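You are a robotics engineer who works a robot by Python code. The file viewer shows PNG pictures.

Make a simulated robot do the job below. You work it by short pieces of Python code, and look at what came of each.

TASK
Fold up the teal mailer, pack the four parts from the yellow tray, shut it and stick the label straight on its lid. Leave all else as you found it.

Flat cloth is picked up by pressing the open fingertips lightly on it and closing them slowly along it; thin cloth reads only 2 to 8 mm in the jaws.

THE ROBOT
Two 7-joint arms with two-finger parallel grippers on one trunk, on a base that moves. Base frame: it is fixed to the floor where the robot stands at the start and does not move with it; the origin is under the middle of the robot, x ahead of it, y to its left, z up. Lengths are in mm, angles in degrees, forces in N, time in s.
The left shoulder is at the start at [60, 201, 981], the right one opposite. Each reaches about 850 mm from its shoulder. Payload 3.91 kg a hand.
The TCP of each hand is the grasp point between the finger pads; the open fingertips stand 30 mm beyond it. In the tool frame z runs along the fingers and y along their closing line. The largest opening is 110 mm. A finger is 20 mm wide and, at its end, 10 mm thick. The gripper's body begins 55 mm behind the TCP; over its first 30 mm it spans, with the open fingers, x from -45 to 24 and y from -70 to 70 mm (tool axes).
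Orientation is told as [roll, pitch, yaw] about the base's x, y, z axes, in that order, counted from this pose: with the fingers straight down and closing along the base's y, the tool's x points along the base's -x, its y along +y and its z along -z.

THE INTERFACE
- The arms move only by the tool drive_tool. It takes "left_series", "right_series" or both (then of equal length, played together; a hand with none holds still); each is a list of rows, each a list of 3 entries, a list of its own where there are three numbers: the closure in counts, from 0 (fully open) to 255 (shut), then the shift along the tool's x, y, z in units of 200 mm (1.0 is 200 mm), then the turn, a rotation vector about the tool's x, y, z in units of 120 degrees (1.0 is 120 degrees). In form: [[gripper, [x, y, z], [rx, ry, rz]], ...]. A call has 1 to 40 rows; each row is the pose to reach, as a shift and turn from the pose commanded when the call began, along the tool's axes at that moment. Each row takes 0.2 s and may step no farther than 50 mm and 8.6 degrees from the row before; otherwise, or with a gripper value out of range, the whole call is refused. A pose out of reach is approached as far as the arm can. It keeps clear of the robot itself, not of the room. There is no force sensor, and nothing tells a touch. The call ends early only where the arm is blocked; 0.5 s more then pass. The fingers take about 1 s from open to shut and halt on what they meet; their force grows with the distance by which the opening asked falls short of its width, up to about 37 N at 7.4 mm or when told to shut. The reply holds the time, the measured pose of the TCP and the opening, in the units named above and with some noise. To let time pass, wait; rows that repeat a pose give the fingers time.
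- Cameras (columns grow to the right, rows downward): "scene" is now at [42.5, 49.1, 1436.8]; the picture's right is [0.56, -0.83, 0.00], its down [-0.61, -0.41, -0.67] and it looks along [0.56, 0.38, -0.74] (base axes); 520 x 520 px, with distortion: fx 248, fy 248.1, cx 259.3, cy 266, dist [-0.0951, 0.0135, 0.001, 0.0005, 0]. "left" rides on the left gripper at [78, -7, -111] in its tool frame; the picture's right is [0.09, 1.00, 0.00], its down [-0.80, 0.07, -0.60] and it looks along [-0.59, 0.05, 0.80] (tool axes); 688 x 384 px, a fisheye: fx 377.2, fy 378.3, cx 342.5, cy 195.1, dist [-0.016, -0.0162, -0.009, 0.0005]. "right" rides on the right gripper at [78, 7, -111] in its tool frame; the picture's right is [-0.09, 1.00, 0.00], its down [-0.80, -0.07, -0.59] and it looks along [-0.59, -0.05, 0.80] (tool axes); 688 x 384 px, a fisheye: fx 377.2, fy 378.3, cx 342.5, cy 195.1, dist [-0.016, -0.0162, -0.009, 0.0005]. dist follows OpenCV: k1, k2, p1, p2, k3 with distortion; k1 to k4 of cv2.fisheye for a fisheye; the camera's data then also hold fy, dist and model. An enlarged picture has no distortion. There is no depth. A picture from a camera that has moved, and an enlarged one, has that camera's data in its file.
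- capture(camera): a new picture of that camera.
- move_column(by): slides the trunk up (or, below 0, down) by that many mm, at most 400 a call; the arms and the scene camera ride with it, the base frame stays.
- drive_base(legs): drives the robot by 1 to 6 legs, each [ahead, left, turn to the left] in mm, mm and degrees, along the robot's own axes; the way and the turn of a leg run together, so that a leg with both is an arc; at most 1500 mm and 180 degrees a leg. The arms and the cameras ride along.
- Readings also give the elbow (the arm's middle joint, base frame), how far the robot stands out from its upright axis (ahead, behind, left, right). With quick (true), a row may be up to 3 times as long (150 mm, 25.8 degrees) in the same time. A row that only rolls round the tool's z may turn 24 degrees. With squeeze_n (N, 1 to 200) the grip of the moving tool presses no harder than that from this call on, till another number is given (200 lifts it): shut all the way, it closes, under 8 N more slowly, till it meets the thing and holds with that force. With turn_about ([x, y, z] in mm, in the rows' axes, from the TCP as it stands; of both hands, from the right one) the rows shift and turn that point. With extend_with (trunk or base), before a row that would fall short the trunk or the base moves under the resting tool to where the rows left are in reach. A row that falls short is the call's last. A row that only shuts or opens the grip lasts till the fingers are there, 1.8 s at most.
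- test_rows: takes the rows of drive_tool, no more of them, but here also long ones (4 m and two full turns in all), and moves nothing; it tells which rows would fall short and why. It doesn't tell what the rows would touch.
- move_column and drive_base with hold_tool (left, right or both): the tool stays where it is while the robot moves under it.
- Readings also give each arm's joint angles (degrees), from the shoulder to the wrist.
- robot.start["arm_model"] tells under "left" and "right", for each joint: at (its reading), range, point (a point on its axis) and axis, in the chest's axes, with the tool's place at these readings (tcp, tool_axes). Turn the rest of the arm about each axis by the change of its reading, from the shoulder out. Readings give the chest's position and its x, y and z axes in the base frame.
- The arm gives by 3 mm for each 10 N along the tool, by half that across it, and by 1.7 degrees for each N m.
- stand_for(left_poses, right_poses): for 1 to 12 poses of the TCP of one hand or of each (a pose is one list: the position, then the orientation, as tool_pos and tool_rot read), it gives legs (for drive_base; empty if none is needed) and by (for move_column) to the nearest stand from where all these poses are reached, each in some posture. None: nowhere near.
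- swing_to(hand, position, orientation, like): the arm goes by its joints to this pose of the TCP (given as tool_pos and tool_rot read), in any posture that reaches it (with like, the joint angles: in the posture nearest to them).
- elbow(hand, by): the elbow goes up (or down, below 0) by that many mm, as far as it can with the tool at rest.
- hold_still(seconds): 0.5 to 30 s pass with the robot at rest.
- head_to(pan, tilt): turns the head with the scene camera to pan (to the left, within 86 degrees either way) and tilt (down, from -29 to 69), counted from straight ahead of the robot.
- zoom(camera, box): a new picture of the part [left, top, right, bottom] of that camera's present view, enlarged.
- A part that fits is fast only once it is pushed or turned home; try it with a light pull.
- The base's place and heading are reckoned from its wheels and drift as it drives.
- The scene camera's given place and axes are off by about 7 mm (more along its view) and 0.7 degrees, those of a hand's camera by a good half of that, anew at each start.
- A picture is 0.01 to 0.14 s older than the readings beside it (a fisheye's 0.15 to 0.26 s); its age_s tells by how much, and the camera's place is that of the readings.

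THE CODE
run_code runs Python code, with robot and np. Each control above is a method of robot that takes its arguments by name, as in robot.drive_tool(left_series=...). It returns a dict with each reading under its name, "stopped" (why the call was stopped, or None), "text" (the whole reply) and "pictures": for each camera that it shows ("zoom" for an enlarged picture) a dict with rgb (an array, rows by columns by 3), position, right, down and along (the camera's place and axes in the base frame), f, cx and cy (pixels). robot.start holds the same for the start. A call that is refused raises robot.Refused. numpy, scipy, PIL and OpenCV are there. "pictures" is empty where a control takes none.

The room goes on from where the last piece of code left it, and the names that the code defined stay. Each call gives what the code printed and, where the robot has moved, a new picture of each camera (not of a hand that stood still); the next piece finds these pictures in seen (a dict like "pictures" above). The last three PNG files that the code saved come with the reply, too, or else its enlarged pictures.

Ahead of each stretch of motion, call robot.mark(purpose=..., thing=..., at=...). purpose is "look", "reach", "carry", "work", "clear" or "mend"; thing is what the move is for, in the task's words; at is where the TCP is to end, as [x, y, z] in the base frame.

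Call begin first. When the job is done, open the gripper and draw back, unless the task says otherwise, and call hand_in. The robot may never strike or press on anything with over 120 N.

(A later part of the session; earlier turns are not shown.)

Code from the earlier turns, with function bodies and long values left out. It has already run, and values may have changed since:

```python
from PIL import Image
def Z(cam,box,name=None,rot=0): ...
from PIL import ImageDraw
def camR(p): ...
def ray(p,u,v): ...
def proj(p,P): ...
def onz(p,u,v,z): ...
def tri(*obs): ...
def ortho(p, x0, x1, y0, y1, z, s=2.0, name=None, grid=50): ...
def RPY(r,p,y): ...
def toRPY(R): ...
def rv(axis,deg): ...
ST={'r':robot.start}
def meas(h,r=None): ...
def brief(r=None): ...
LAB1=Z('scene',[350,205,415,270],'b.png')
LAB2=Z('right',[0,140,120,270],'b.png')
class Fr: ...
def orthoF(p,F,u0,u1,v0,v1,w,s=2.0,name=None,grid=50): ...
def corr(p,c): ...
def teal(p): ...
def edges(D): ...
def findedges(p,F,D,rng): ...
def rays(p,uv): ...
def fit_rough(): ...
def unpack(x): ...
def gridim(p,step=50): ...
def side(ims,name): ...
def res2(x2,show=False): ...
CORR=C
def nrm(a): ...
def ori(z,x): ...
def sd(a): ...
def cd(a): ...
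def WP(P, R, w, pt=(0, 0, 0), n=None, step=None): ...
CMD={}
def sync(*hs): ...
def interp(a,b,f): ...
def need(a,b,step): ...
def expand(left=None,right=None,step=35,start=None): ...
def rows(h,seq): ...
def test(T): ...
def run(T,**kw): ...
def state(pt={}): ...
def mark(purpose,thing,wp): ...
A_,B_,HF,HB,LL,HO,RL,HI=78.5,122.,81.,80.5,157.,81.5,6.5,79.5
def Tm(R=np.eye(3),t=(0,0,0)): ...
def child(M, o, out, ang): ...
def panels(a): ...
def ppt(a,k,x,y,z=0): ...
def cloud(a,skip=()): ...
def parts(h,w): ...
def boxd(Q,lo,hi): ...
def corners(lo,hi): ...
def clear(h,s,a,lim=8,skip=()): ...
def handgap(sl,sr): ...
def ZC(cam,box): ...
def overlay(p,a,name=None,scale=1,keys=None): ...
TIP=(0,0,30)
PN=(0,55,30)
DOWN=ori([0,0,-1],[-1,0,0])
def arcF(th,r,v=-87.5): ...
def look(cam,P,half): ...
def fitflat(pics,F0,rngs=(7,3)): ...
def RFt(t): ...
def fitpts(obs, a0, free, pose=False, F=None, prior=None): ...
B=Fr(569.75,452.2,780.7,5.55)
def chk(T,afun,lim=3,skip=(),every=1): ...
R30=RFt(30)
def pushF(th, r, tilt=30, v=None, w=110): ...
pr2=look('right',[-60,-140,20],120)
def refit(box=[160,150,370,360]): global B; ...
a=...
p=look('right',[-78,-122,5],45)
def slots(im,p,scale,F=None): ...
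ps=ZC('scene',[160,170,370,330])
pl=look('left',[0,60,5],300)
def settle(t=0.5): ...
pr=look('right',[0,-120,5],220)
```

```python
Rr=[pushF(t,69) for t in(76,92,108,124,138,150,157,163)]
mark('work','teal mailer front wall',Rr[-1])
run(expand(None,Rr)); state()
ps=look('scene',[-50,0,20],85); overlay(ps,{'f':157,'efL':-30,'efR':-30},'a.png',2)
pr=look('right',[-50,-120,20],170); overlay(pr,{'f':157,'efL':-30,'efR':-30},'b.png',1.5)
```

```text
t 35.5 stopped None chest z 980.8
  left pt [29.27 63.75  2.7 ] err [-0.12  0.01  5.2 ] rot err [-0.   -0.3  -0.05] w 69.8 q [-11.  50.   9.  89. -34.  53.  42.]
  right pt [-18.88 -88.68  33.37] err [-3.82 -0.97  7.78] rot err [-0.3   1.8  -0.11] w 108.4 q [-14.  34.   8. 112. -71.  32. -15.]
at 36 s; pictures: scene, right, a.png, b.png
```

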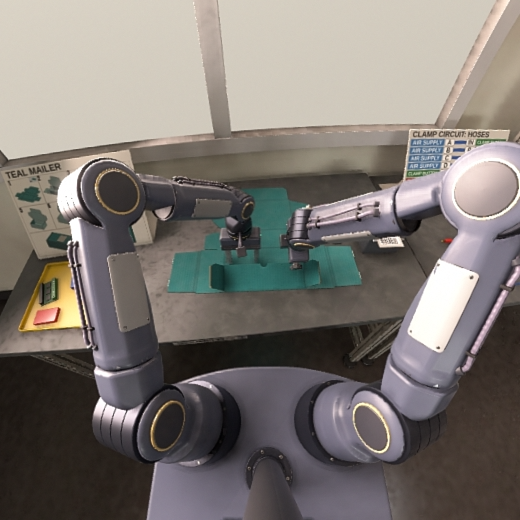

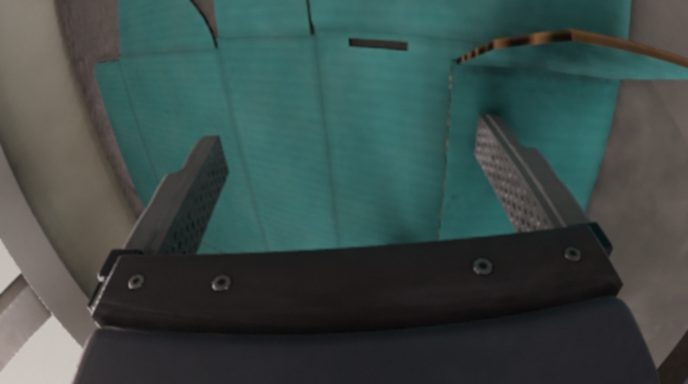

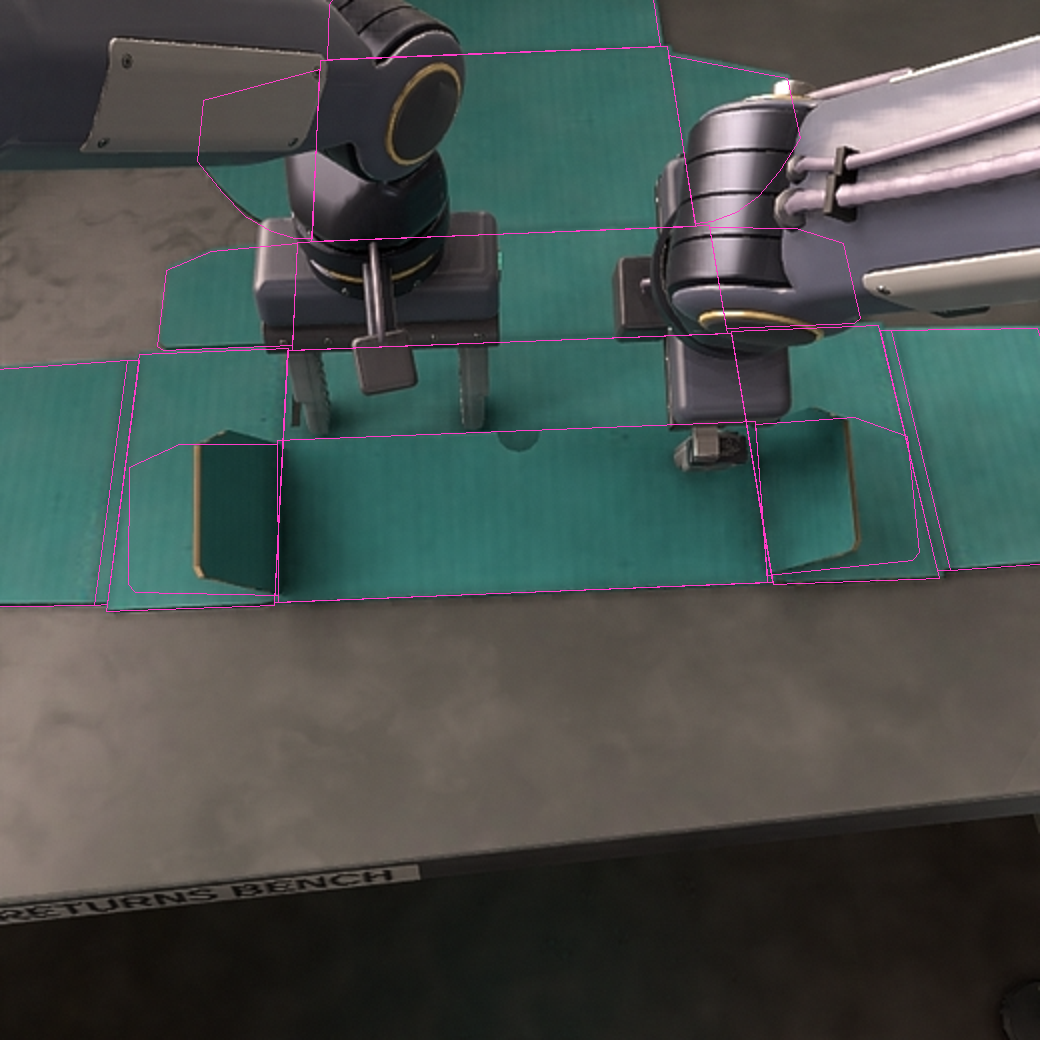

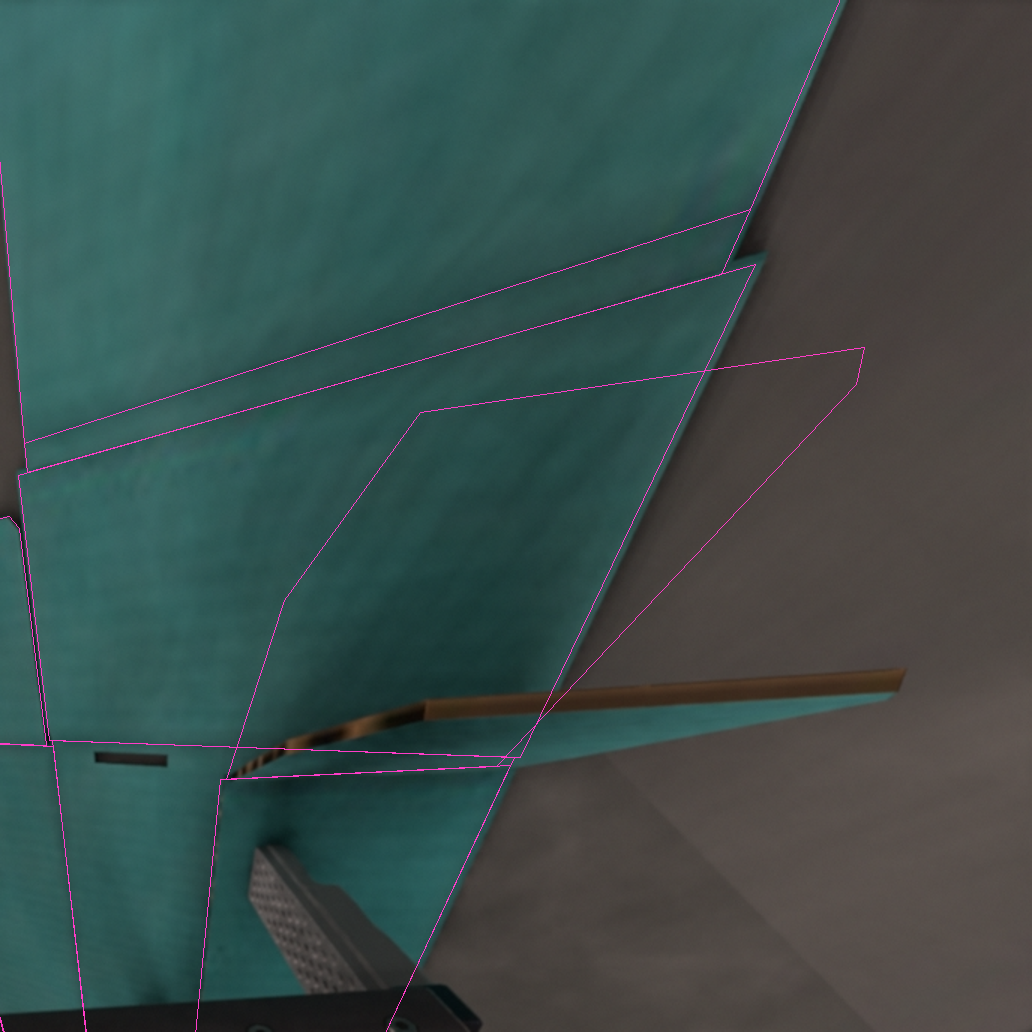

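```python
Rr=[pushF(t,69) for t in(150,132,114,96,80)]+[WP([-112,-92,75],R30,110,PN)]
mark('clear','teal mailer front wall',Rr[-1])
run(expand(None,Rr)); settle(); state(); refit()
a={'f':80,'efL':-30,'efR':-30}
pr=look('right',arcF(75,70,-130),170); overlay(pr,a,'b.png',1.5)
ps=look('scene',[-50,0,20],85); overlay(ps,a,'a.png',2)
```

```text
t 38.3 stopped None chest z 980.0
  left pt [29.26 63.74  2.7 ] err [-0.02  0.    5.2 ] rot err [-0.   -0.1  -0.05] w 69.8 q [-11.  50.   9.  89. -33.  53.  42.]
  right pt [-111.5   -92.34   74.26] err [ 0.41 -0.23 -0.68] rot err [-0.3 -0.1 -0.3] w 109.6 q [-20.  18.  11. 129. -70.  36.  -7.]
blank [571.42 452.29 780.7 ] 6.316798328970343 67 0.11
at 38 s; pictures: scene, right, b.png, a.png
```

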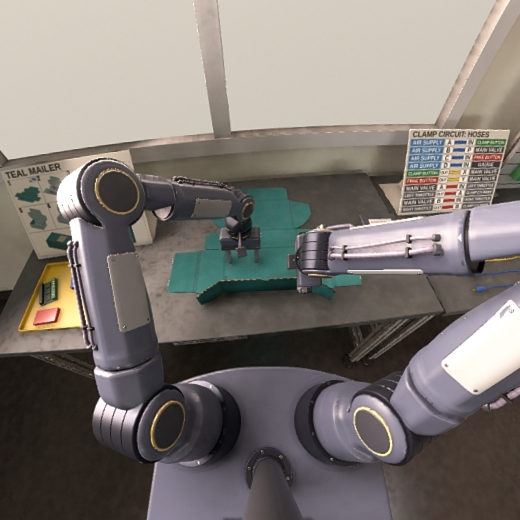

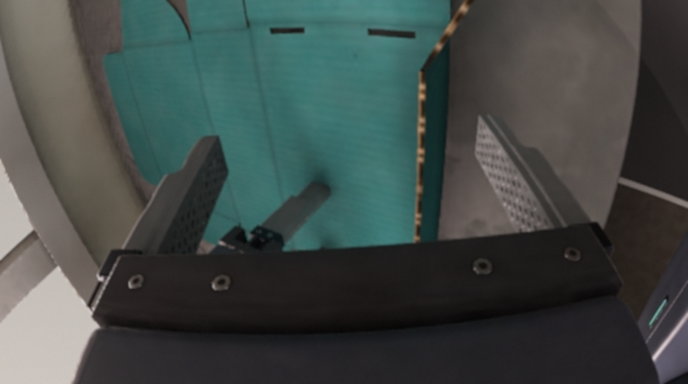

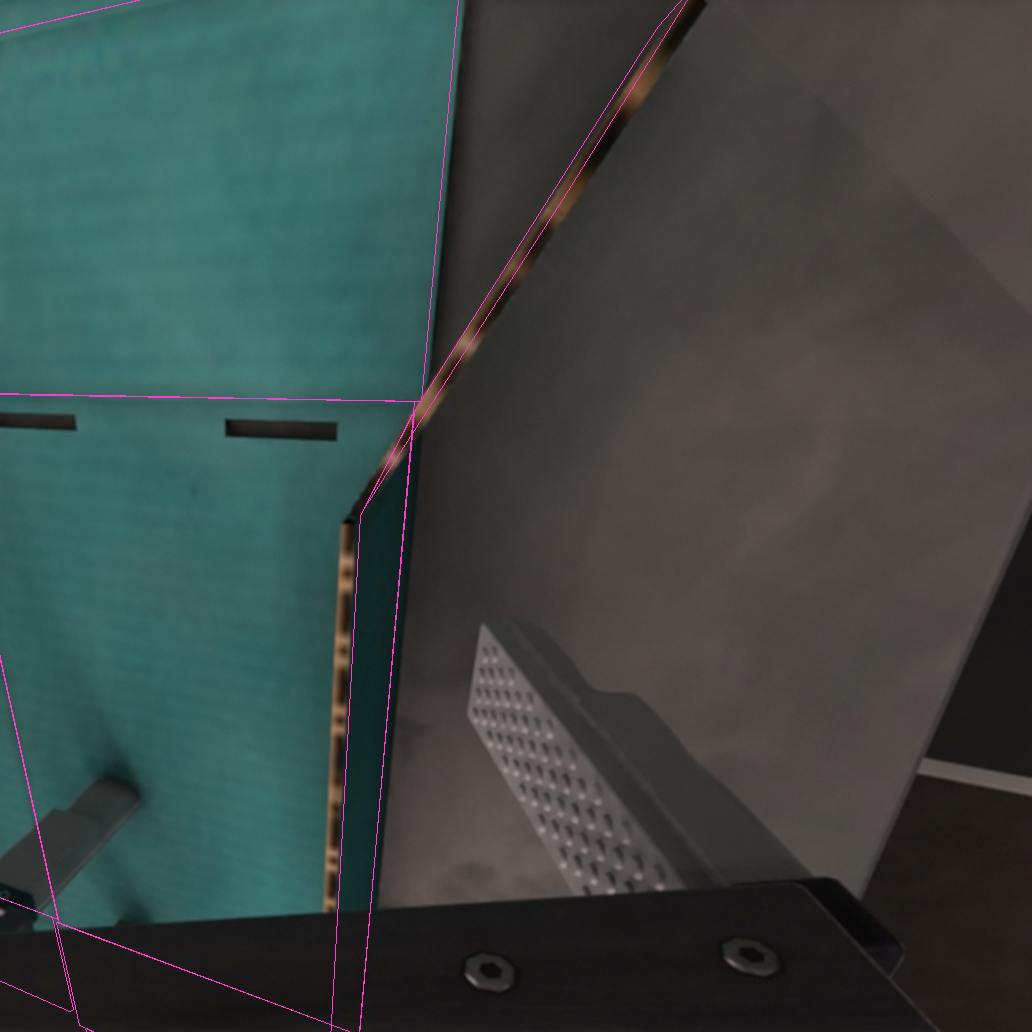

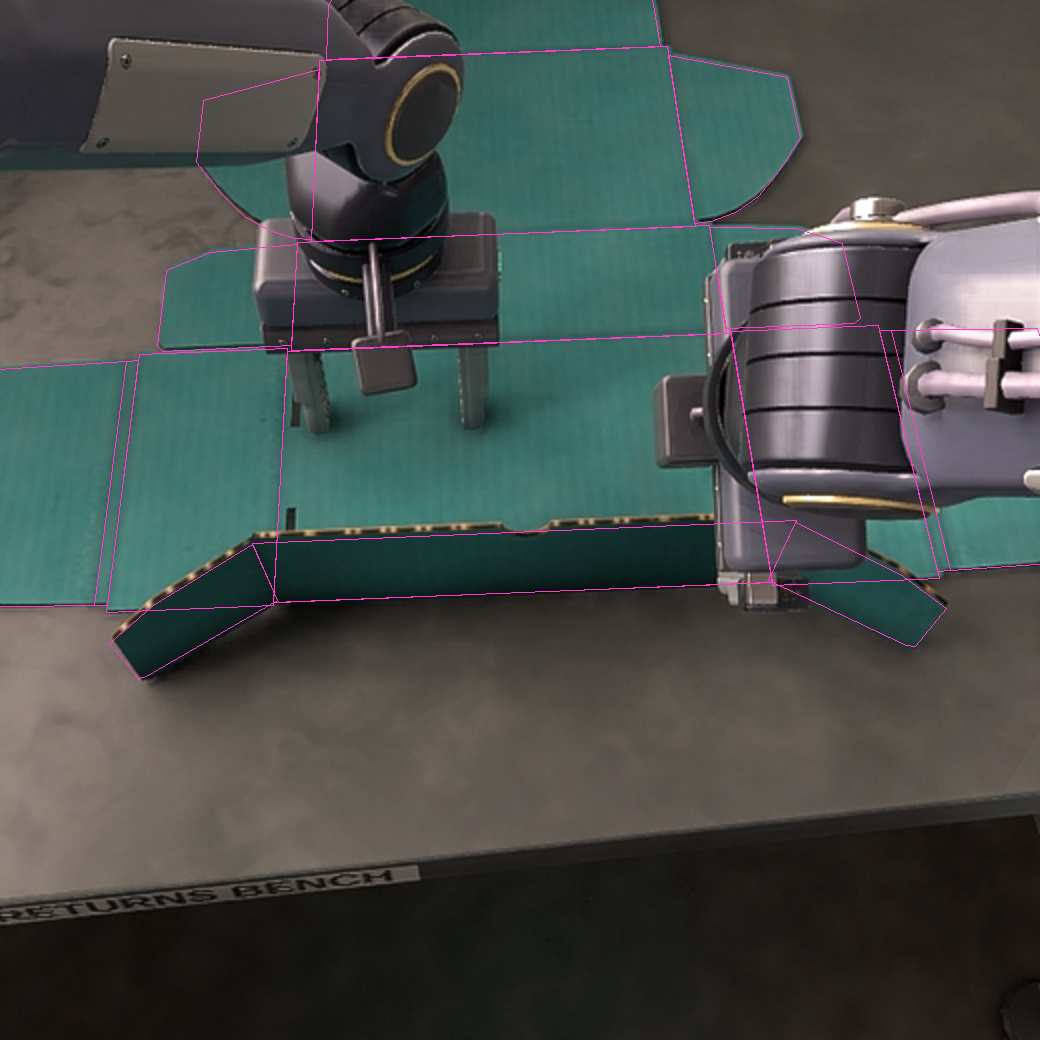

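```python
np.set_printoptions(precision=1)
a,_=fitpts([(pr,(347/1.5,521/1.5),'f',(HF,119.7,0)),(ps,(254/2,536/2),'f',(HF,-119.7,0)),(ps,(113/2,638/2),'efL',(74.6,62.5,0)),(ps,(143/2,680/2),'efL',(71,3.5,0)),(ps,(946/2,603/2),'efR',(74.6,-62.5,0))],a,['f','efL','efR'])
ANG=dict(a)
s_=corr(LAB1,CORR['scene']); r_=corr(LAB2,CORR['right'])
LP={}
for n,p1,p2 in [('lab near left',(233,341),(218,211)),('lab near right',(426,333),(13,236)),('lab far left',(148,132),(444,454)),('lab far right',(324,126),(272,471)),
   ('top near left',(152,282),(354,288)),('top far left',(82,96),(533,488)),('bot near left',(96,388),(487,186)),('bot far left',(33,212),(633,377)),('top far right',(347,85),(283,513))]:
    X,e=tri((s_,*p1),(r_,*p2)); LP[n]=X; print(n,X,B.l(X),np.round(e,1))
sc=corr(robot.capture(camera='scene')['pictures']['scene'],CORR['scene'])
p=ZC('scene',[0,140,180,340]); Image.fromarray(p['rgb']).resize((1040,1040)).save('a.png'); SH=p
```

```text
{'f': 82.1, 'efL': -31.2, 'efR': -30.1} pose  res [-0.7 -1.2 -0.9  0.2 -1.3  0.9  2.1 -1.2 -0.2 -0.1]
lab near left [618.6 110.1 853.7] [   9.2 -345.3   73. ] [0. 0.]
lab near right [627.   34.4 854.4] [   9.3 -421.5   73.7] [0.3 0.3]
lab far left [732.9 122.8 854.7] [ 124.2 -345.3   74. ] [0.1 0.1]
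lab far right [740.7  47.6 855.4] [ 123.7 -420.9   74.7] [0.6 0.6]
top near left [651.1 134.4 851.4] [  44.2 -324.8   70.7] [1. 1.]
top far left [755.5 146.4 852.8] [ 149.3 -324.3   72.1] [0. 0.]
bot near left [647.9 135.6 784. ] [  41.1 -323.2    3.3] [0.3 0.3]
bot far left [755.9 145.7 779.7] [ 149.6 -325.1   -1. ] [0.6 0.6]
top far right [770.1  29.7 852.3] [ 151.  -441.9   71.6] [0.4 0.4]
at 38 s; pictures: a.png
```

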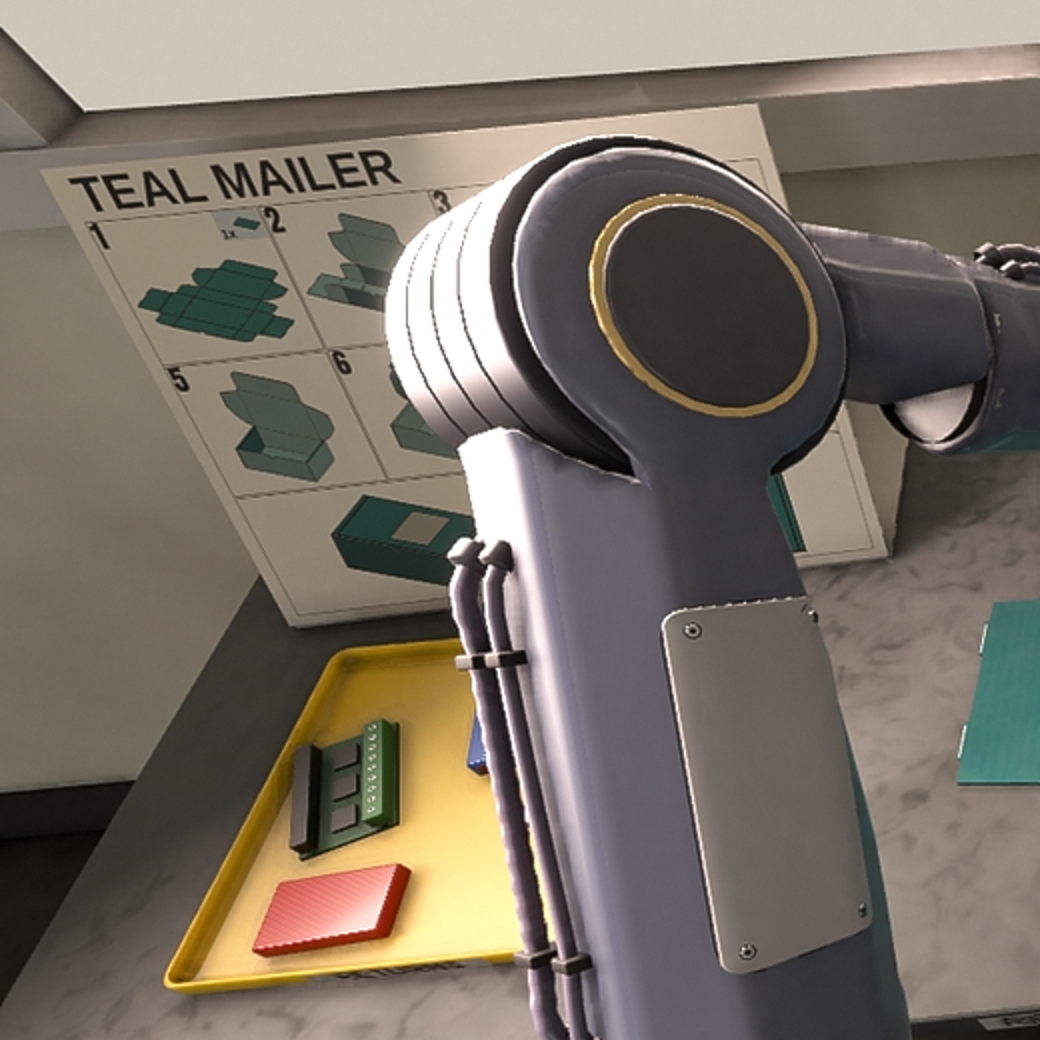

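```python
s1=onz(SH,889/2,556/2,781); s2=onz(SH,293/2,628/2,781); print(B.l(s1),B.l(s2))
nsh=nrm(np.cross(s2-s1,[0,0,1]))
o,d=ray(SH,757/2,104/2); e=nrm(s2-s1); t=((s1-o)@e)/(d@e); s3=o+t*d; print(B.l(s3))
def gridq(a,b,c,st=8):
    return np.array([a+(b-a)*f+(c-a)*g for f in np.linspace(0,1,int(np.linalg.norm(b-a)/st)+2) for g in np.linspace(0,1,int(np.linalg.norm(c-a)/st)+2)])
dn=np.array([0,0,-71.]); t0=LP['top near left'];t1=LP['top far left'];t2=t0+(LP['top far right']-t1)
OBST={'disp':np.r_[gridq(t0,t1,t2),gridq(t0,t1,t0+dn),gridq(t0,t2,t0+dn),gridq(t1,LP['top far right'],t1+dn)],
      'label':gridq(LP['lab near left'],LP['lab near right'],LP['lab far left'],5),'sheet':gridq(s1,s2,s3,12)}
_cloud0=cloud
def cloud(a,skip=()):
    o=_cloud0(a,skip); o.update({k:B.l(v) for k,v in OBST.items() if k not in skip}); return o
def earpinch(th,al,psi,w=0,s_tip=42,h_tip=36,a0=None):
    M=panels(dict(a0 or {},b=th,ebR=al))['ebR'][0]   # x outward, y = wall's up, z inside face
    z=-(cd(psi)*M[:3,0]+sd(psi)*M[:3,1]); R=ori(z,M[:3,1])
    return WP((M@[s_tip,h_tip,0,1])[:3],R,w,TIP)
B0=B
for name,F in(('here',B0),('moved',Fr(*B0.w([-55,25,0]),5.0))):
    B=F; print(name)
    for psi in(20,30):
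        path=[(0,35),(20,33),(40,28),(60,18),(80,6),(92,0),(110,0),(125,0)]
        W=[earpinch(t,al,psi) for t,al in path]
        for (t,al),s in zip(path,W): 
            c=clear('right',s,dict(ANG,b=t,ebR=al),15,skip=('ebR',))
            if c: print(psi,t,c)
        test(expand(None,[WP([113,-152,60],ori([0,0,-1],[1,0,0]),90,TIP),WP([113,-152,3],ori([0,0,-1],[1,0,0]),90,TIP),WP([113,-108,3],ori([0,-sd(30),-cd(30)],[1,0,0]),90,(0,-44,30))]+W))
B=B0
```

```text
[123.5 374.    0.3] [ 78.1 790.5   0.3]
[273.9 390.4 261.1]
here
20 0 [('body', 'disp', 9.9)]
20 20 [('body', 'disp', 8.4)]
20 40 [('body', 'disp', 4.8)]
20 60 [('body', 'disp', 2.8), ('wrist', 'disp', -2.1), ('wrist', 'label', 4.9)]
20 80 [('body', 'disp', 7.5), ('wrist', 'disp', -20.0), ('wrist', 'label', -14.9)]
20 92 [('body', 'disp', 12.5), ('wrist', 'disp', -22.4), ('wrist', 'label', -17.7)]
20 110 [('body', 'table', 6.1), ('body', 'iR', 3.3), ('body', 'disp', 12.5), ('wrist', 'disp', -26.7), ('wrist', 'label', -23.0)]
20 125 [('f-', 'oR', 14.6), ('rail', 'table', 0.8), ('rail', 'iR', -1.6), ('body', 'table', -12.4), ('body', 'iR', -8.7), ('body', 'disp', 12.5), ('wrist', 'disp', -25.2), ('wrist', 'label', -34.4)]
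test: 48 rows; right hand would fall short: row 24, 25, 26, 27, 28, 29, 30, 31, 32, 33, 34, 35, 36, 37, 38, 39, 40 (row 24: joint 6, 7 at its end (1 is at the shoulder); short by 6.0 mm and 9.0 degrees; another posture of the arm reaches the last pose; with extend_with the robot looks for a place from which the rows are in reach)
30 0 [('f+', 'table', 14.5), ('rail', 'table', 10.1), ('body', 'disp', 12.5)]
30 20 [('body', 'disp', 10.8)]
30 40 [('body', 'disp', 7.7)]
30 60 [('body', 'disp', 6.1)]
30 80 [('body', 'disp', 10.4), ('wrist', 'disp', 7.6)]
30 92 [('wrist', 'disp', 5.8), ('wrist', 'label', 14.0)]
30 110 [('wrist', 'disp', 0.5), ('wrist', 'label', 7.7)]
30 125 [('rail', 'table', 13.2), ('rail', 'iR', 10.4), ('body', 'table', 3.6), ('body', 'iR', 1.4), ('wrist', 'disp', 1.5), ('wrist', 'label', -5.5)]
test: 49 rows; right hand would fall short: row 22, 23, 24, 25, 26, 27, 28, 29, 30, 31, 32, 33, 34, 35, 36, 37, 38, 39, 40 (row 22: joint 6, 7 at its end (1 is at the shoulder); short by 3.0 mm and 3.0 degrees; another posture of the arm reaches the last pose; with extend_with the robot looks for a place from which the rows are in reach)
moved
20 80 [('wrist', 'disp', 2.1), ('wrist', 'label', -6.1)]
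20 92 [('wrist', 'disp', -0.9), ('wrist', 'label', -9.1)]
20 110 [('body', 'table', 6.1), ('body', 'iR', 3.3), ('wrist', 'label', -2.5)]
20 125 [('f-', 'oR', 14.6), ('rail', 'table', 0.8), ('rail', 'iR', -1.6), ('body', 'table', -12.4), ('body', 'iR', -8.7), ('wrist', 'label', 12.5)]
test: 48 rows; right hand would fall short: row 28, 29, 30, 31, 32, 33, 34, 35, 36, 37, 38, 39, 40 (row 28: joint 7 at its end (1 is at the shoulder); short by 3.0 mm and 4.0 degrees; another posture of the arm reaches the last pose; with extend_with the robot looks for a place from which the rows are in reach)
30 0 [('f+', 'table', 14.5), ('rail', 'table', 10.1)]
30 125 [('rail', 'table', 13.2), ('rail', 'iR', 10.4), ('body', 'table', 3.6), ('body', 'iR', 1.4)]
test: 49 rows; right hand would fall short: row 29, 30, 31, 32, 33, 34, 35, 36, 37, 38, 39, 40 (row 29: joint 6, 7 at its end (1 is at the shoulder); short by 5.0 mm and 7.0 degrees; another posture of the arm reaches the last pose; with extend_with the robot looks for a place from which the rows are in reach)
at 38 s; pictures: scene
```

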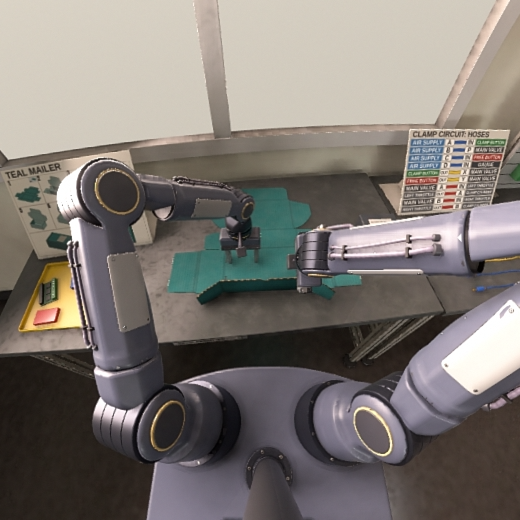

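```python
def RS(t,s=-1):
    # hand on side s (-1 right, +1 left), fingers pointing inward by t, camera toward the robot
    return ori([0,-s*sd(t),-cd(t)],[-1,0,0])
def dustpinch(th,be,al,psi=10,w=0,s_tip=35,h_tip=82,off=0):
    M=panels(dict(b=th,lid=be,dR=al))['dR'][0]
    z=-(cd(psi)*M[:3,0]+sd(psi)*M[:3,1]); R=ori(z,-M[:3,1])
    return WP((M@[s_tip,h_tip,off,1])[:3],R,w,TIP)
PATH=[(0,0,33),(15,0,33),(30,0,31),(45,0,28),(60,0,25),(75,0,22),(90,0,20),(105,-12,20),(120,-25,20),(135,-40,20),(148,-53,20),(157,-62,20)]
B0=B
B=Fr(*B0.w([-75,25,0]),5.0)
HL=WP([-36,45,-2.5],ori([sd(10),0,-cd(10)],[-1,0,0]),110,TIP)
for psi in(0,12):
    W=[dustpinch(*q,psi=psi) for q in PATH]
    for (t,b,al),s in zip(PATH,W):
        aa=dict(ANG,b=t,lid=b,dR=al); c=clear('right',s,aa,20,skip=('dR',))
        if c: print(psi,t,c)
        if psi==0:
            c=clear('left',HL,aa,12,skip=('base','oL'))
            if c: print('  holder',t,[x for x in c if x[1]!='table'])
    pre=[WP([100,-160,110],RS(0),90,TIP),WP([244,-141,3],RS(1.7),88,TIP),WP([244,-90,0],RS(-35),80,(0,50,30)),WP([244,-190,25],RS(50),40,(0,-20,30))]
    test(expand([HL],pre+W))
B=B0
```

```text
0 0 [('f-', 'table', 12.2), ('rail', 'table', 14.9)]
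  holder 0 []
  holder 15 []
  holder 30 []
  holder 45 []
  holder 60 []
  holder 75 []
  holder 90 []
  holder 105 []
  holder 120 []
  holder 135 []
0 148 [('cam', 'table', 13.4), ('cam', 'iR', 11.6)]
  holder 148 []
0 157 [('cam', 'table', 2.2), ('cam', 'iR', 1.0)]
  holder 157 [('body', 'lid', 6.1), ('body', 'dL', 6.1), ('wrist', 'lid', 9.5)]
test: 53 rows; every row is in reach
12 0 [('f+', 'table', 19.4), ('f-', 'table', 11.0), ('rail', 'table', 11.1), ('body', 'table', 15.3)]
test: 53 rows; every row is in reach
at 38 s; pictures: scene
```

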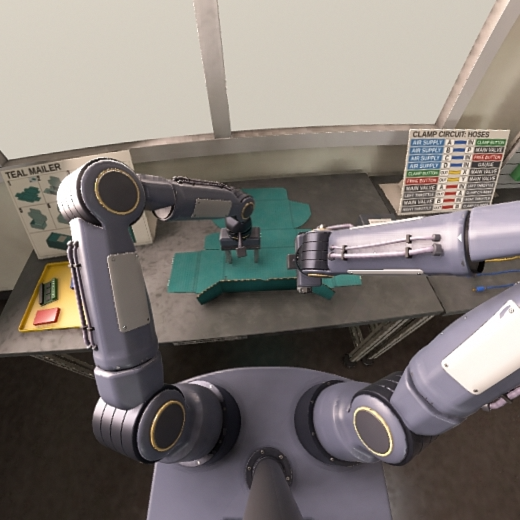

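```python
RH10=ori([sd(10),0,-cd(10)],[-1,0,0])
dd=np.array([-75,25,0.])
L=[WP([30,63,14],DOWN,80,TIP),WP([-36,45,14],RH10,110,TIP),WP([-36,45,-1.2],RH10,110,TIP,n=2),WP(np.array([-36,45,-1.2])+dd,RH10,110,TIP,n=6)]
Rr=[WP([-112,-100,112],RFt(26),110,PN),WP([-20,-150,150],ori([0.15,0,-1],[-0.6,-1,0]),105,TIP),WP([50,-150,130],ori([0.05,0,-1],[-1,-0.6,0]),100,TIP),WP(np.array([244,-141,30])+dd,RS(1.7),90,TIP)]
T=expand(L,Rr,step=40); test(T); chk({h:s[:12] for h,s in T.items()},ANG,5,skip=('base',))
print(min(handgap(a,b) for a,b in zip(T['left'],T['right'])))
mark('work','teal mailer',L[-1])
run(T); settle(); state()
B=Fr(*B.w(dd),B.yaw); refit([150,160,370,380])
ps=ZC('scene',[150,170,370,370]); slots(overlay(ps,ANG,None,2),ps,2).save('a.png')
pr=look('right',[244,-150,0],170); overlay(pr,ANG,'b.png',1.5)
```

```text
test: 16 rows; every row is in reach
left 7 [('f+', 'table', 4.7), ('f-', 'table', 4.7)]
left 8 [('f+', 'table', 0.9), ('f-', 'table', 0.9)]
left 9 [('f+', 'table', -2.9), ('f-', 'table', -2.9)]
left 10 [('f+', 'table', -2.9), ('f-', 'table', -2.9), ('rail', 'f', 0.7)]
left 11 [('f+', 'table', -2.9), ('f+', 'f', 4.4), ('f+', 'efL', 4.6), ('f+', 'oL', 2.2), ('f-', 'table', -2.9), ('f-', 'f', 4.4), ('F+', 'f', 1.3), ('F+', 'efL', 1.4), ('F-', 'f', 1.3), ('rail', 'f', -3.1), ('rail', 'efL', 2.9)]
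hand gap (73.9, 'body', 'F+')
(73.9, 'body', 'F+')
t 42.6 stopped None chest z 980.8
  left pt [-107.9   69.6    4.3] err [ 2.7 -0.4  5.5] rot err [-0.  -0.8 -0.5] w 109.5 q [-30.  34.  -2. 126. -50.  29.  74.]
  right pt [ 168.9 -119.2   29.6] err [-0.1 -3.1 -0.4] rot err [-0.2  0.  -0. ] w 89.9 q [-10.  65.  -0.  46. -19.  73.  14.]
blank [403.9 471.7 780.7] -13.867192838840037 6 0.12
at 43 s; pictures: scene, right, left, a.png, b.png
```

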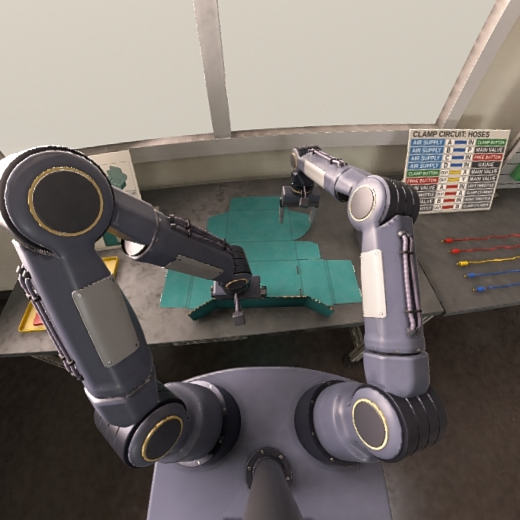

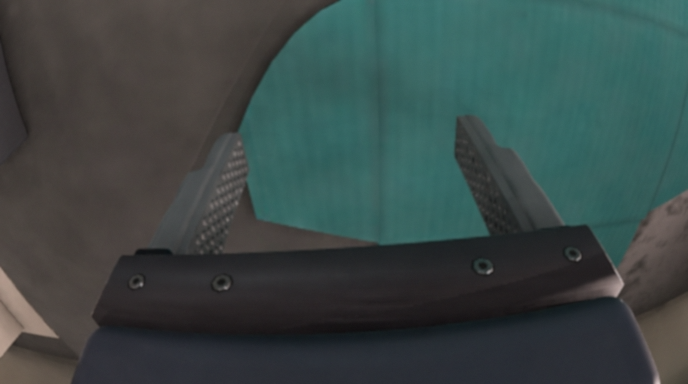

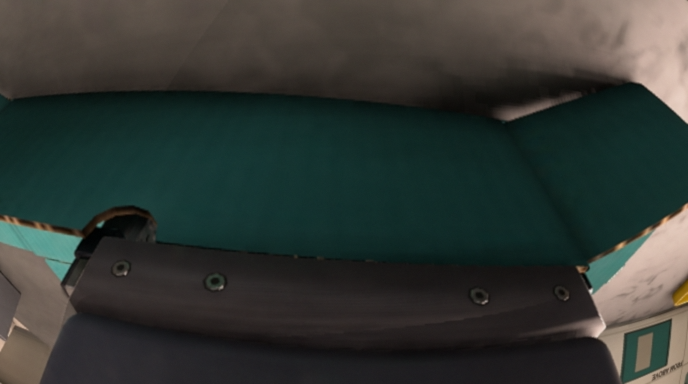

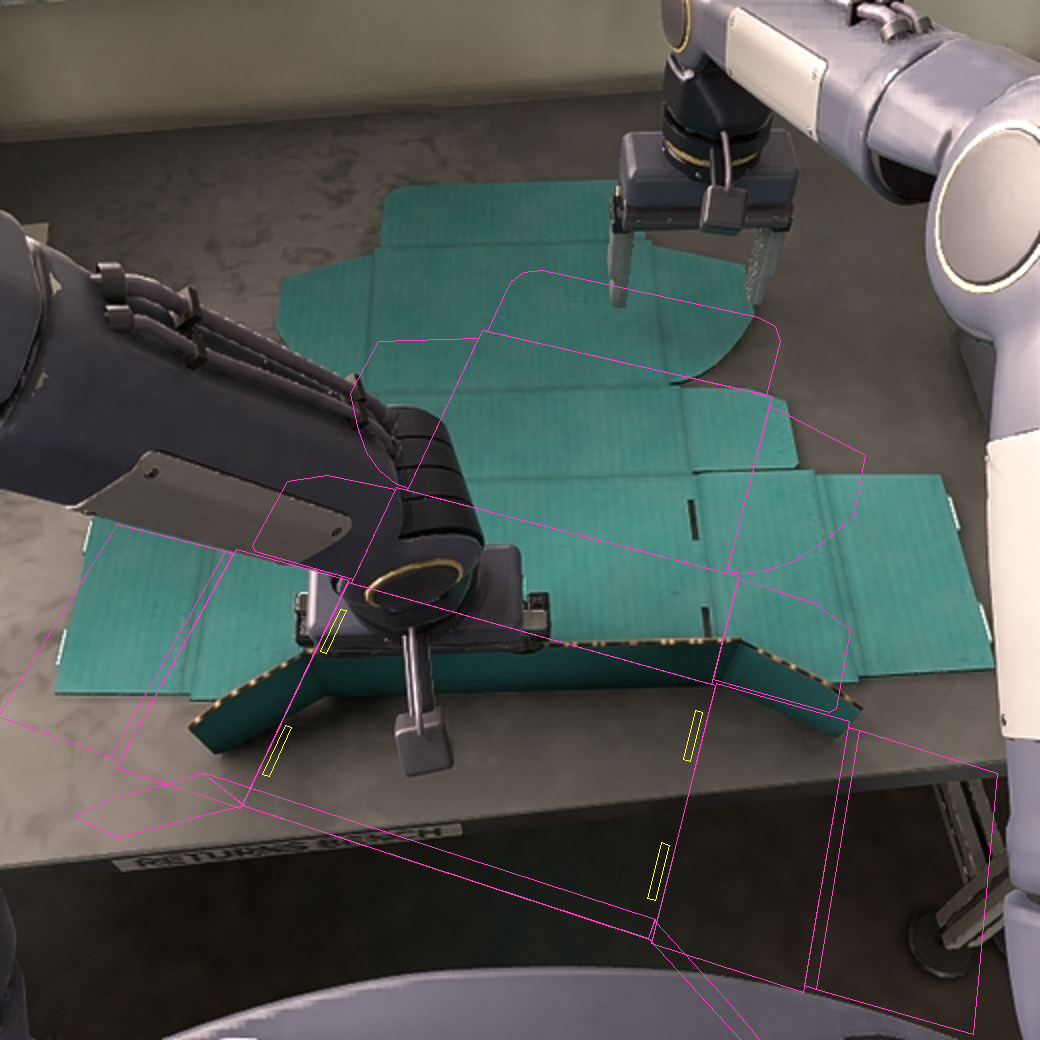

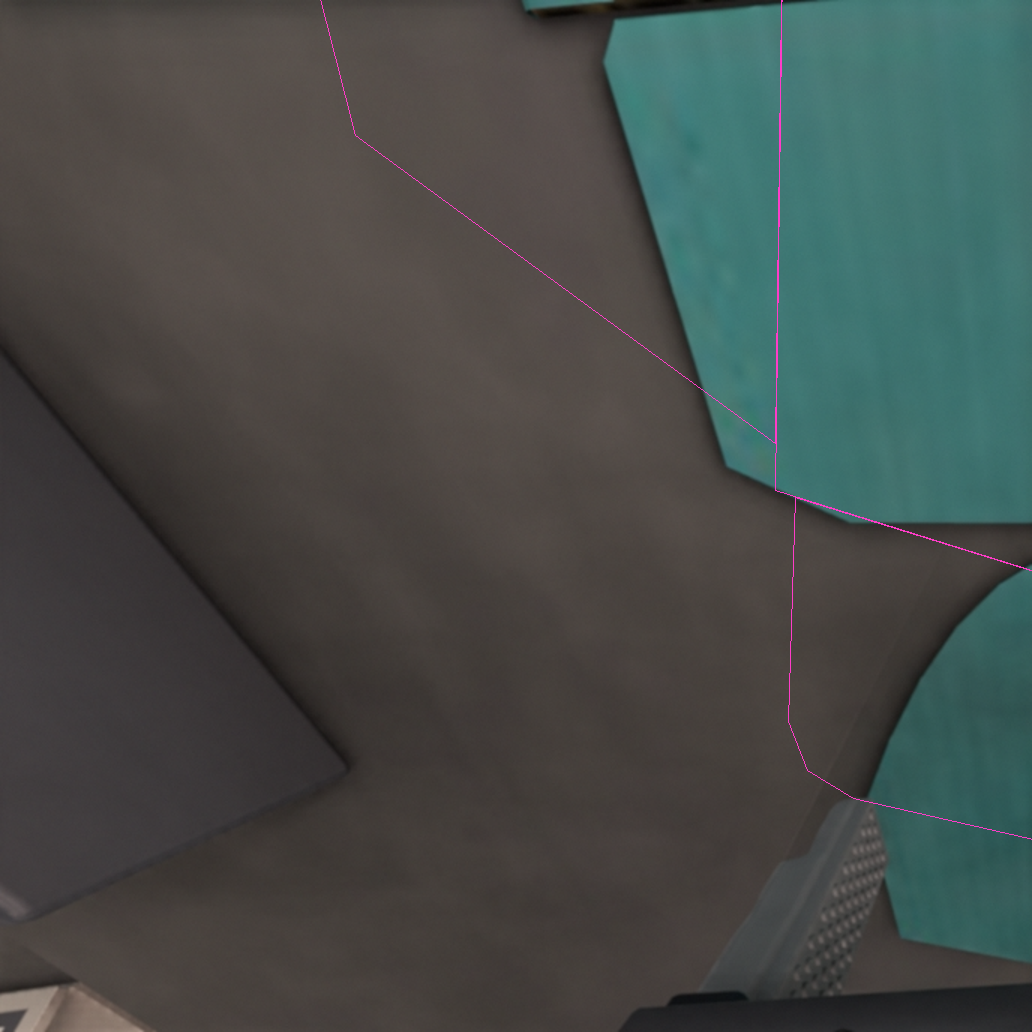

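```python
B=Fr(*B0.w([-45,15,0]),B0.yaw)
a,B=fitpts([(ps,(55/2,692/2),'iL',(HI,73.3,1.2)),(ps,(941/2,476/2),'iR',(HI,73.3,1.2)),(ps,(814/2,470/2),'oR',(HO,80,1.2)),(ps,(281/2,280/2),'dL',(72,-123,1.2)),
  (ps,(740/2,639/2),'f',(HF,119.7,0)),(ps,(190/2,726/2),'efL',(74.6,62.5,0)),(ps,(217/2,754/2),'efL',(71,3.5,0)),(ps,(861/2,708/2),'efR',(74.6,-62.5,0))],ANG,['f','efL','efR'],pose=True)
refit([150,160,370,380]); print(B0.l(B.o)); state(); ANG=a
slots(overlay(ps,ANG,None,2),ps,2).save('a.png')
pr=look('right',[244,-150,0],170); overlay(pr,ANG,'b.png',1.5)
print(clear('left',dict(p=meas('left')[0],R=meas('left')[1],w=110),ANG,skip=('base',)))
```

```text
{'f': 83.0, 'efL': -29.7, 'efR': -28.9} pose [-7.1 -3.2 -1. ] res [-1.   0.9 -0.6 -0.2 -0.5  0.9  1.4 -0.8  0.2 -0.9 -0.9  0.6  2.6 -0.9  0.4  0.2]
blank [518.6 459.7 780.7] 5.3988749316039515 75 0.09
[-51.7  13.2   0. ]
t 42.6 stopped None chest z 980.8
  left pt [-57.2  55.5   4.3] err [ 2.7 -0.3  5.5] rot err [ 0.  -0.8 -0.5] w 109.5 q [-30.  34.  -2. 126. -50.  29.  74.]
  right pt [ 222.7 -128.8   29.6] err [-0.  -3.1 -0.4] rot err [-0.2 -0.  -0. ] w 89.9 q [-10.  65.  -0.  46. -19.  73.  14.]
[('f+', 'table', 2.5), ('f+', 'f', 7.6), ('f+', 'efL', 7.6), ('f+', 'oL', 0.4), ('f-', 'table', 2.5), ('F+', 'f', 3.2), ('F+', 'efL', 3.3), ('F-', 'f', 4.0), ('rail', 'f', 1.4), ('rail', 'efL', 4.1)]
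at 43 s; pictures: a.png, b.png
```

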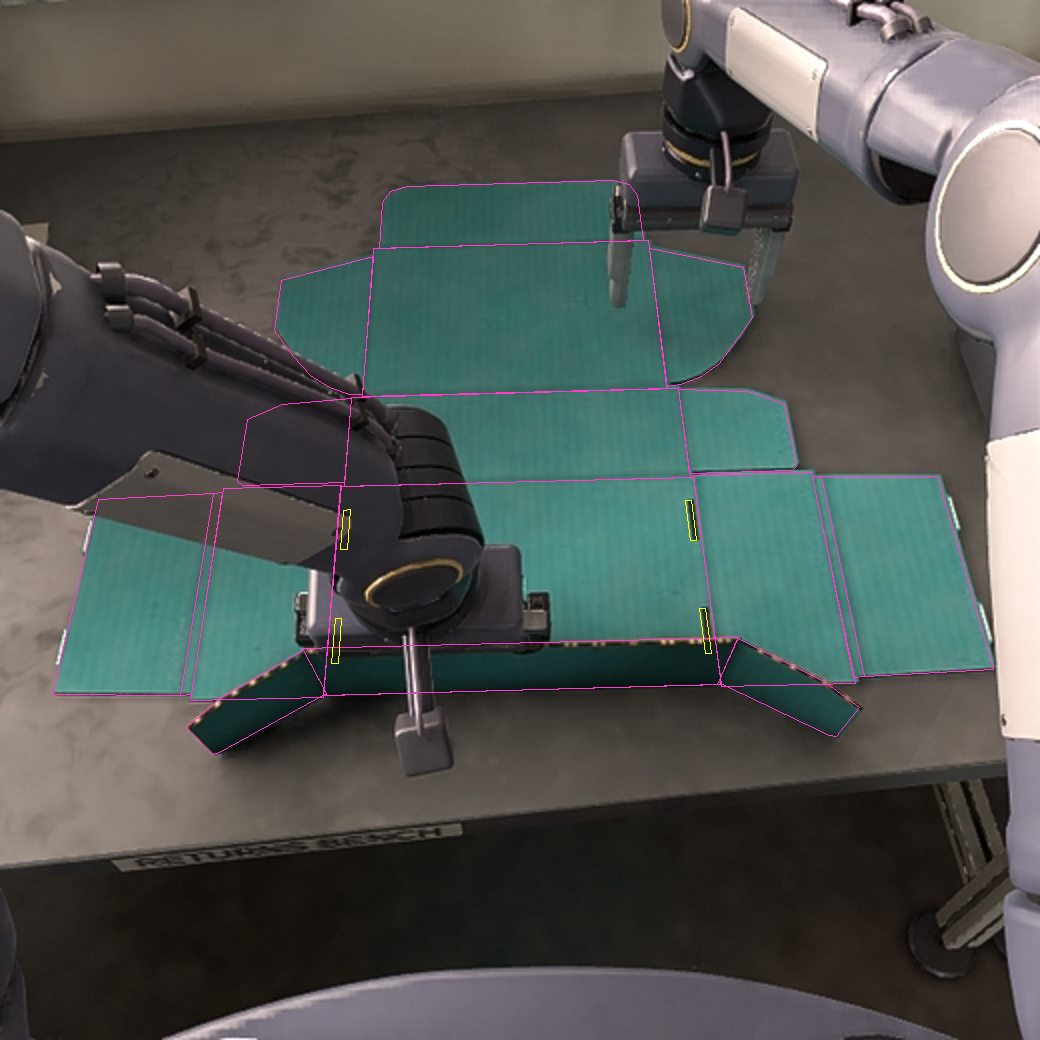

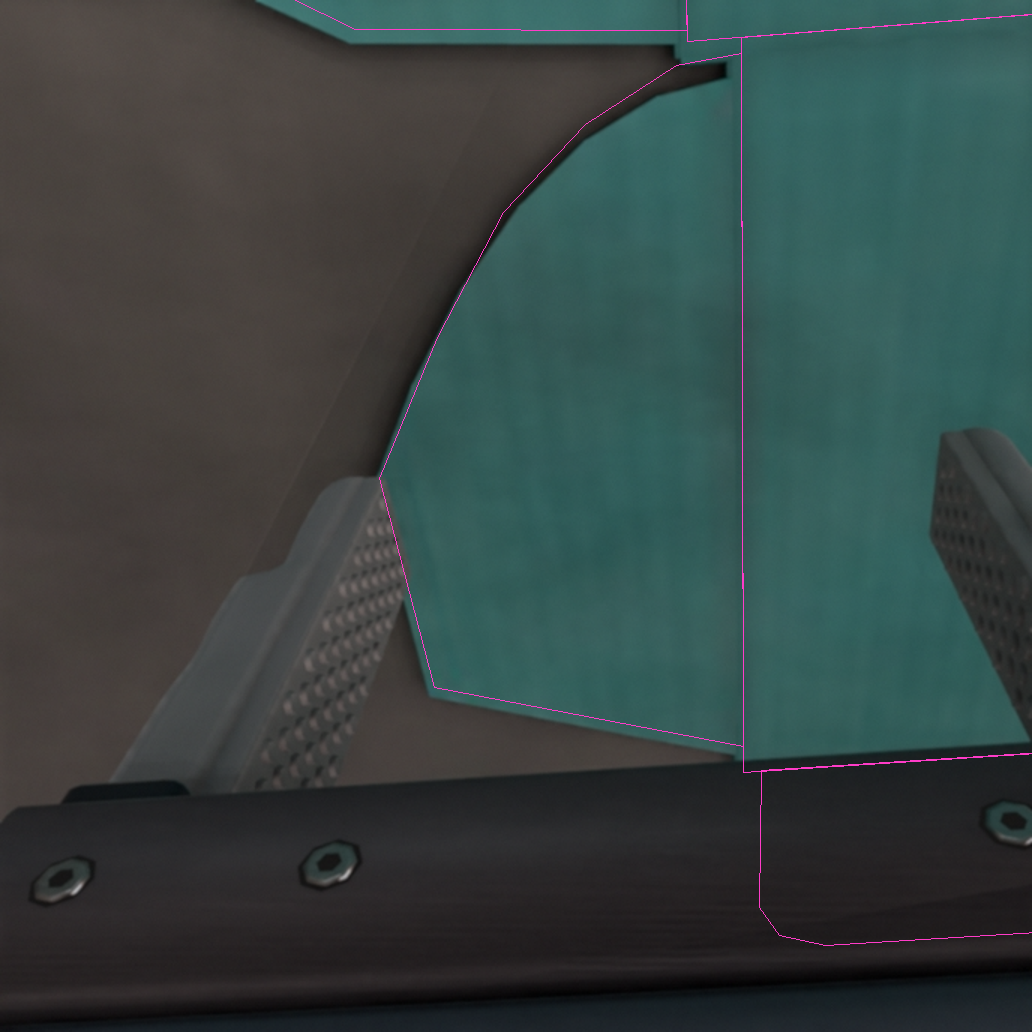

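```python
for q in[(430,697),(379,478),(727,78),(735,760)]: print(B.l(onz(pr,q[0]/1.5,q[1]/1.5,783.5)))
sync('right')
W=[dustpinch(*q,psi=10) for q in PATH]
UD=241
pre=[WP([UD,-186,3],RS(1.7),88,(0,-44,30)),WP([UD,-90,0],RS(-35),80,(0,50,30)),WP([UD,-190,25],RS(50),40,(0,-20,30))]
test(expand(None,pre+W))
for (t,b,al),s in zip(PATH,W):
    c=clear('right',s,dict(ANG,b=t,lid=b,dR=al),20,skip=('dR',))
    if c: print(t,c)
print(clear('right',pre[2],ANG,30))
```

```text
[ 283.7 -184.5    2.8]
[ 227.3 -183.2    2.8]
[ 164.1 -113.8    2.8]
[ 310.4 -113.7    2.8]
test: 36 rows; right hand would fall short: row 19 (row 19: joint 4 at its end (1 is at the shoulder); short by 14.0 mm and 4.0 degrees; another posture of the arm reaches the last pose; with extend_with the robot looks for a place from which the rows are in reach)
0 [('f+', 'table', 19.6), ('f-', 'table', 11.2), ('rail', 'table', 11.9), ('body', 'table', 16.5)]
[('f-', 'table', 17.3), ('f-', 'dR', 18.9), ('body', 'disp', 14.2)]
at 43 s; pictures: scene
```

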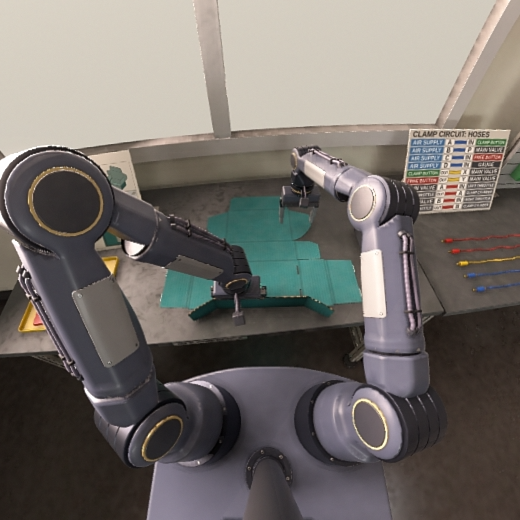

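```python
def rock(Cc,o,Lf,cam,d=15,thmax=46,press=5.5,hover=12):
    # one finger rests beyond the crease Cc, the other pad lifts the flap's edge (flap runs along o)
    Cc=np.array(Cc,float);o=nrm(o);up=np.array([0,0,1.]);Cf=Cc-o*(d+8)+up*2.7
    def pose(Cn,dz,wcmd=None,n=None):
        e=nrm(Cn-Cf); w=np.linalg.norm(Cn-Cf)-8; z=-nrm(up-e*(up@e)); R=ori(z,cam)
        return WP(Cn-e*w/2+up*dz,R,w if wcmd is None else w+wcmd,TIP,n=n)
    C0=Cc+o*(Lf+1.8)+up*0.1
    down=[pose(C0,hover),pose(C0,-3.5,n=3)]
    lift=[pose(Cc+o*Lf+up*0.1,-4.5,-8,n=3)]+[pose(Cc+o*Lf*cd(t)+up*(0.1+Lf*sd(t)),-press,-8) for t in(2,5,9,14,20,26,32,38,43,thmax)]
    return down,lift
UD=249
down,lift=rock([UD,-112.3,0],[0,-1,0],72,[-1,0,0])
W=[dustpinch(*q,psi=3,h_tip=90) for q in PATH]
test(expand(None,down+lift+[WP([UD,-190,25],RS(50),40,(0,-20,30))]+W))
for (t,b,al),s in zip(PATH,W):
    c=clear('right',s,dict(ANG,b=t,lid=b,dR=al),20,skip=('dR',))
    if c: print(t,c)
print([round(s['w'],1) for s in down+lift])
```

```text
test: 47 rows; every row is in reach
0 [('f-', 'table', 11.9), ('rail', 'table', 14.1)]
157 [('cam', 'table', 18.3), ('cam', 'iR', 15.8)]
[np.float64(88.8), np.float64(88.8), np.float64(79.0), np.float64(79.0), np.float64(78.8), np.float64(78.5), np.float64(78.0), np.float64(77.3), np.float64(76.4), np.float64(75.3), np.float64(74.0), np.float64(72.8), np.float64(72.0)]
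at 43 s; pictures: scene
```

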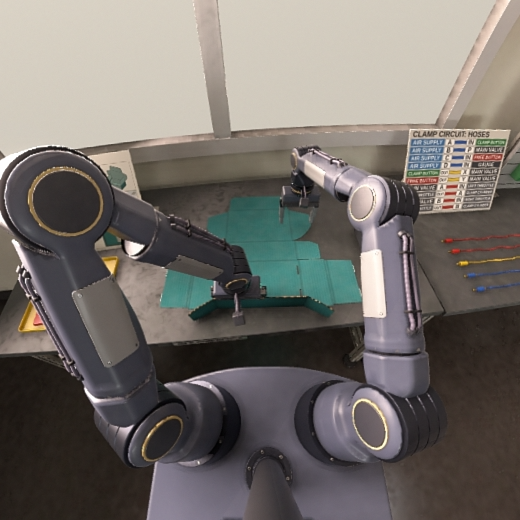

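```python
LASTW={h:CMD[h]['w'] for h in CMD}
def quant(ws,last):
    ws=list(ws);out=[]
    for i,w in enumerate(ws):
        j=i
        while j+1<len(ws) and abs(ws[j+1]-ws[j])>1e-6 and (ws[j+1]-ws[j])*(w-last)>=0: j+=1
        end=ws[j]
        if abs(w-end)<3.5: w=end
        if abs(w-last)<3.2: w=last
        out.append(w); last=w
    return out
def run(T,**kw):
    T={h:[dict(s,w=w) for s,w in zip(S,quant([s['w'] for s in S],CMD[h]['w']))] for h,S in T.items()}
    n=len(next(iter(T.values()))); k=int(np.ceil(n/40)); m=int(np.ceil(n/k))
    for i in range(0,n,m):
        r=robot.drive_tool(**{h+'_series':rows(h,s[i:i+m]) for h,s in T.items()},**kw); ST['r']=r
        for h,s in T.items(): CMD[h]=s[i:i+m][-1]
        if r['stopped']: print('STOPPED',r['text']); return r
    return r
def rock(Cc,o,Lf,cam,d=15,thmax=46,press=6.,hover=12):
    Cc=np.array(Cc,float);o=nrm(o);up=np.array([0,0,1.]);Cf=Cc-o*(d+8)+up*2.9
    def pose(Cn,dz,wcmd,n=None):
        e=nrm(Cn-Cf); w=np.linalg.norm(Cn-Cf)-8; z=-nrm(up-e*(up@e)); R=ori(z,cam)
        return WP(Cn-e*w/2+up*dz,R,wcmd,TIP,n=n)
    C0=Cc+o*(Lf+1.8); w0=Lf+d+1.8
    down=[pose(C0,hover,w0),pose(C0,-5,w0,n=3)]
    C1=Cc+o*Lf
    lift=[pose(C1,-5.5,w0-8,n=1),pose(C1,-5.5,w0-8,n=2)]+[pose(Cc+o*Lf*cd(t)+up*(Lf*sd(t)),-press,w0-8 if t<15 else w0-17) for t in(2,5,9,14,20,26,32,38,43,thmax)]
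    return down,lift
down,lift=rock([UD,-112.3,0],[0,-1,0],72,[-1,0,0],d=16.2)
Lh=[dict(CMD['left'],p=CMD['left']['p']+B.R@np.array([2.7,0,0]),n=None)]
mark('reach','teal mailer lid flap',down[-1])
run(expand(Lh,down)); state()
pr=look('right',[UD,-184,0],60); overlay(pr,ANG,'b.png')
```

```text
t 43.7 stopped None chest z 981.5
  left pt [-57.4  55.6   4.2] err [ 0.1 -0.2  5.4] rot err [ 0.  -0.2 -0.4] w 109.5 q [-29.  34.  -1. 126. -49.  30.  73.]
  right pt [ 248.5 -141.5    0.8] err [-0.5 -0.3  4.5] rot err [-0.1  0.  -0.2] w 89.9 q [ -8.  73.  -1.  34. -18.  76.  11.]
at 44 s; pictures: scene, right, b.png
```

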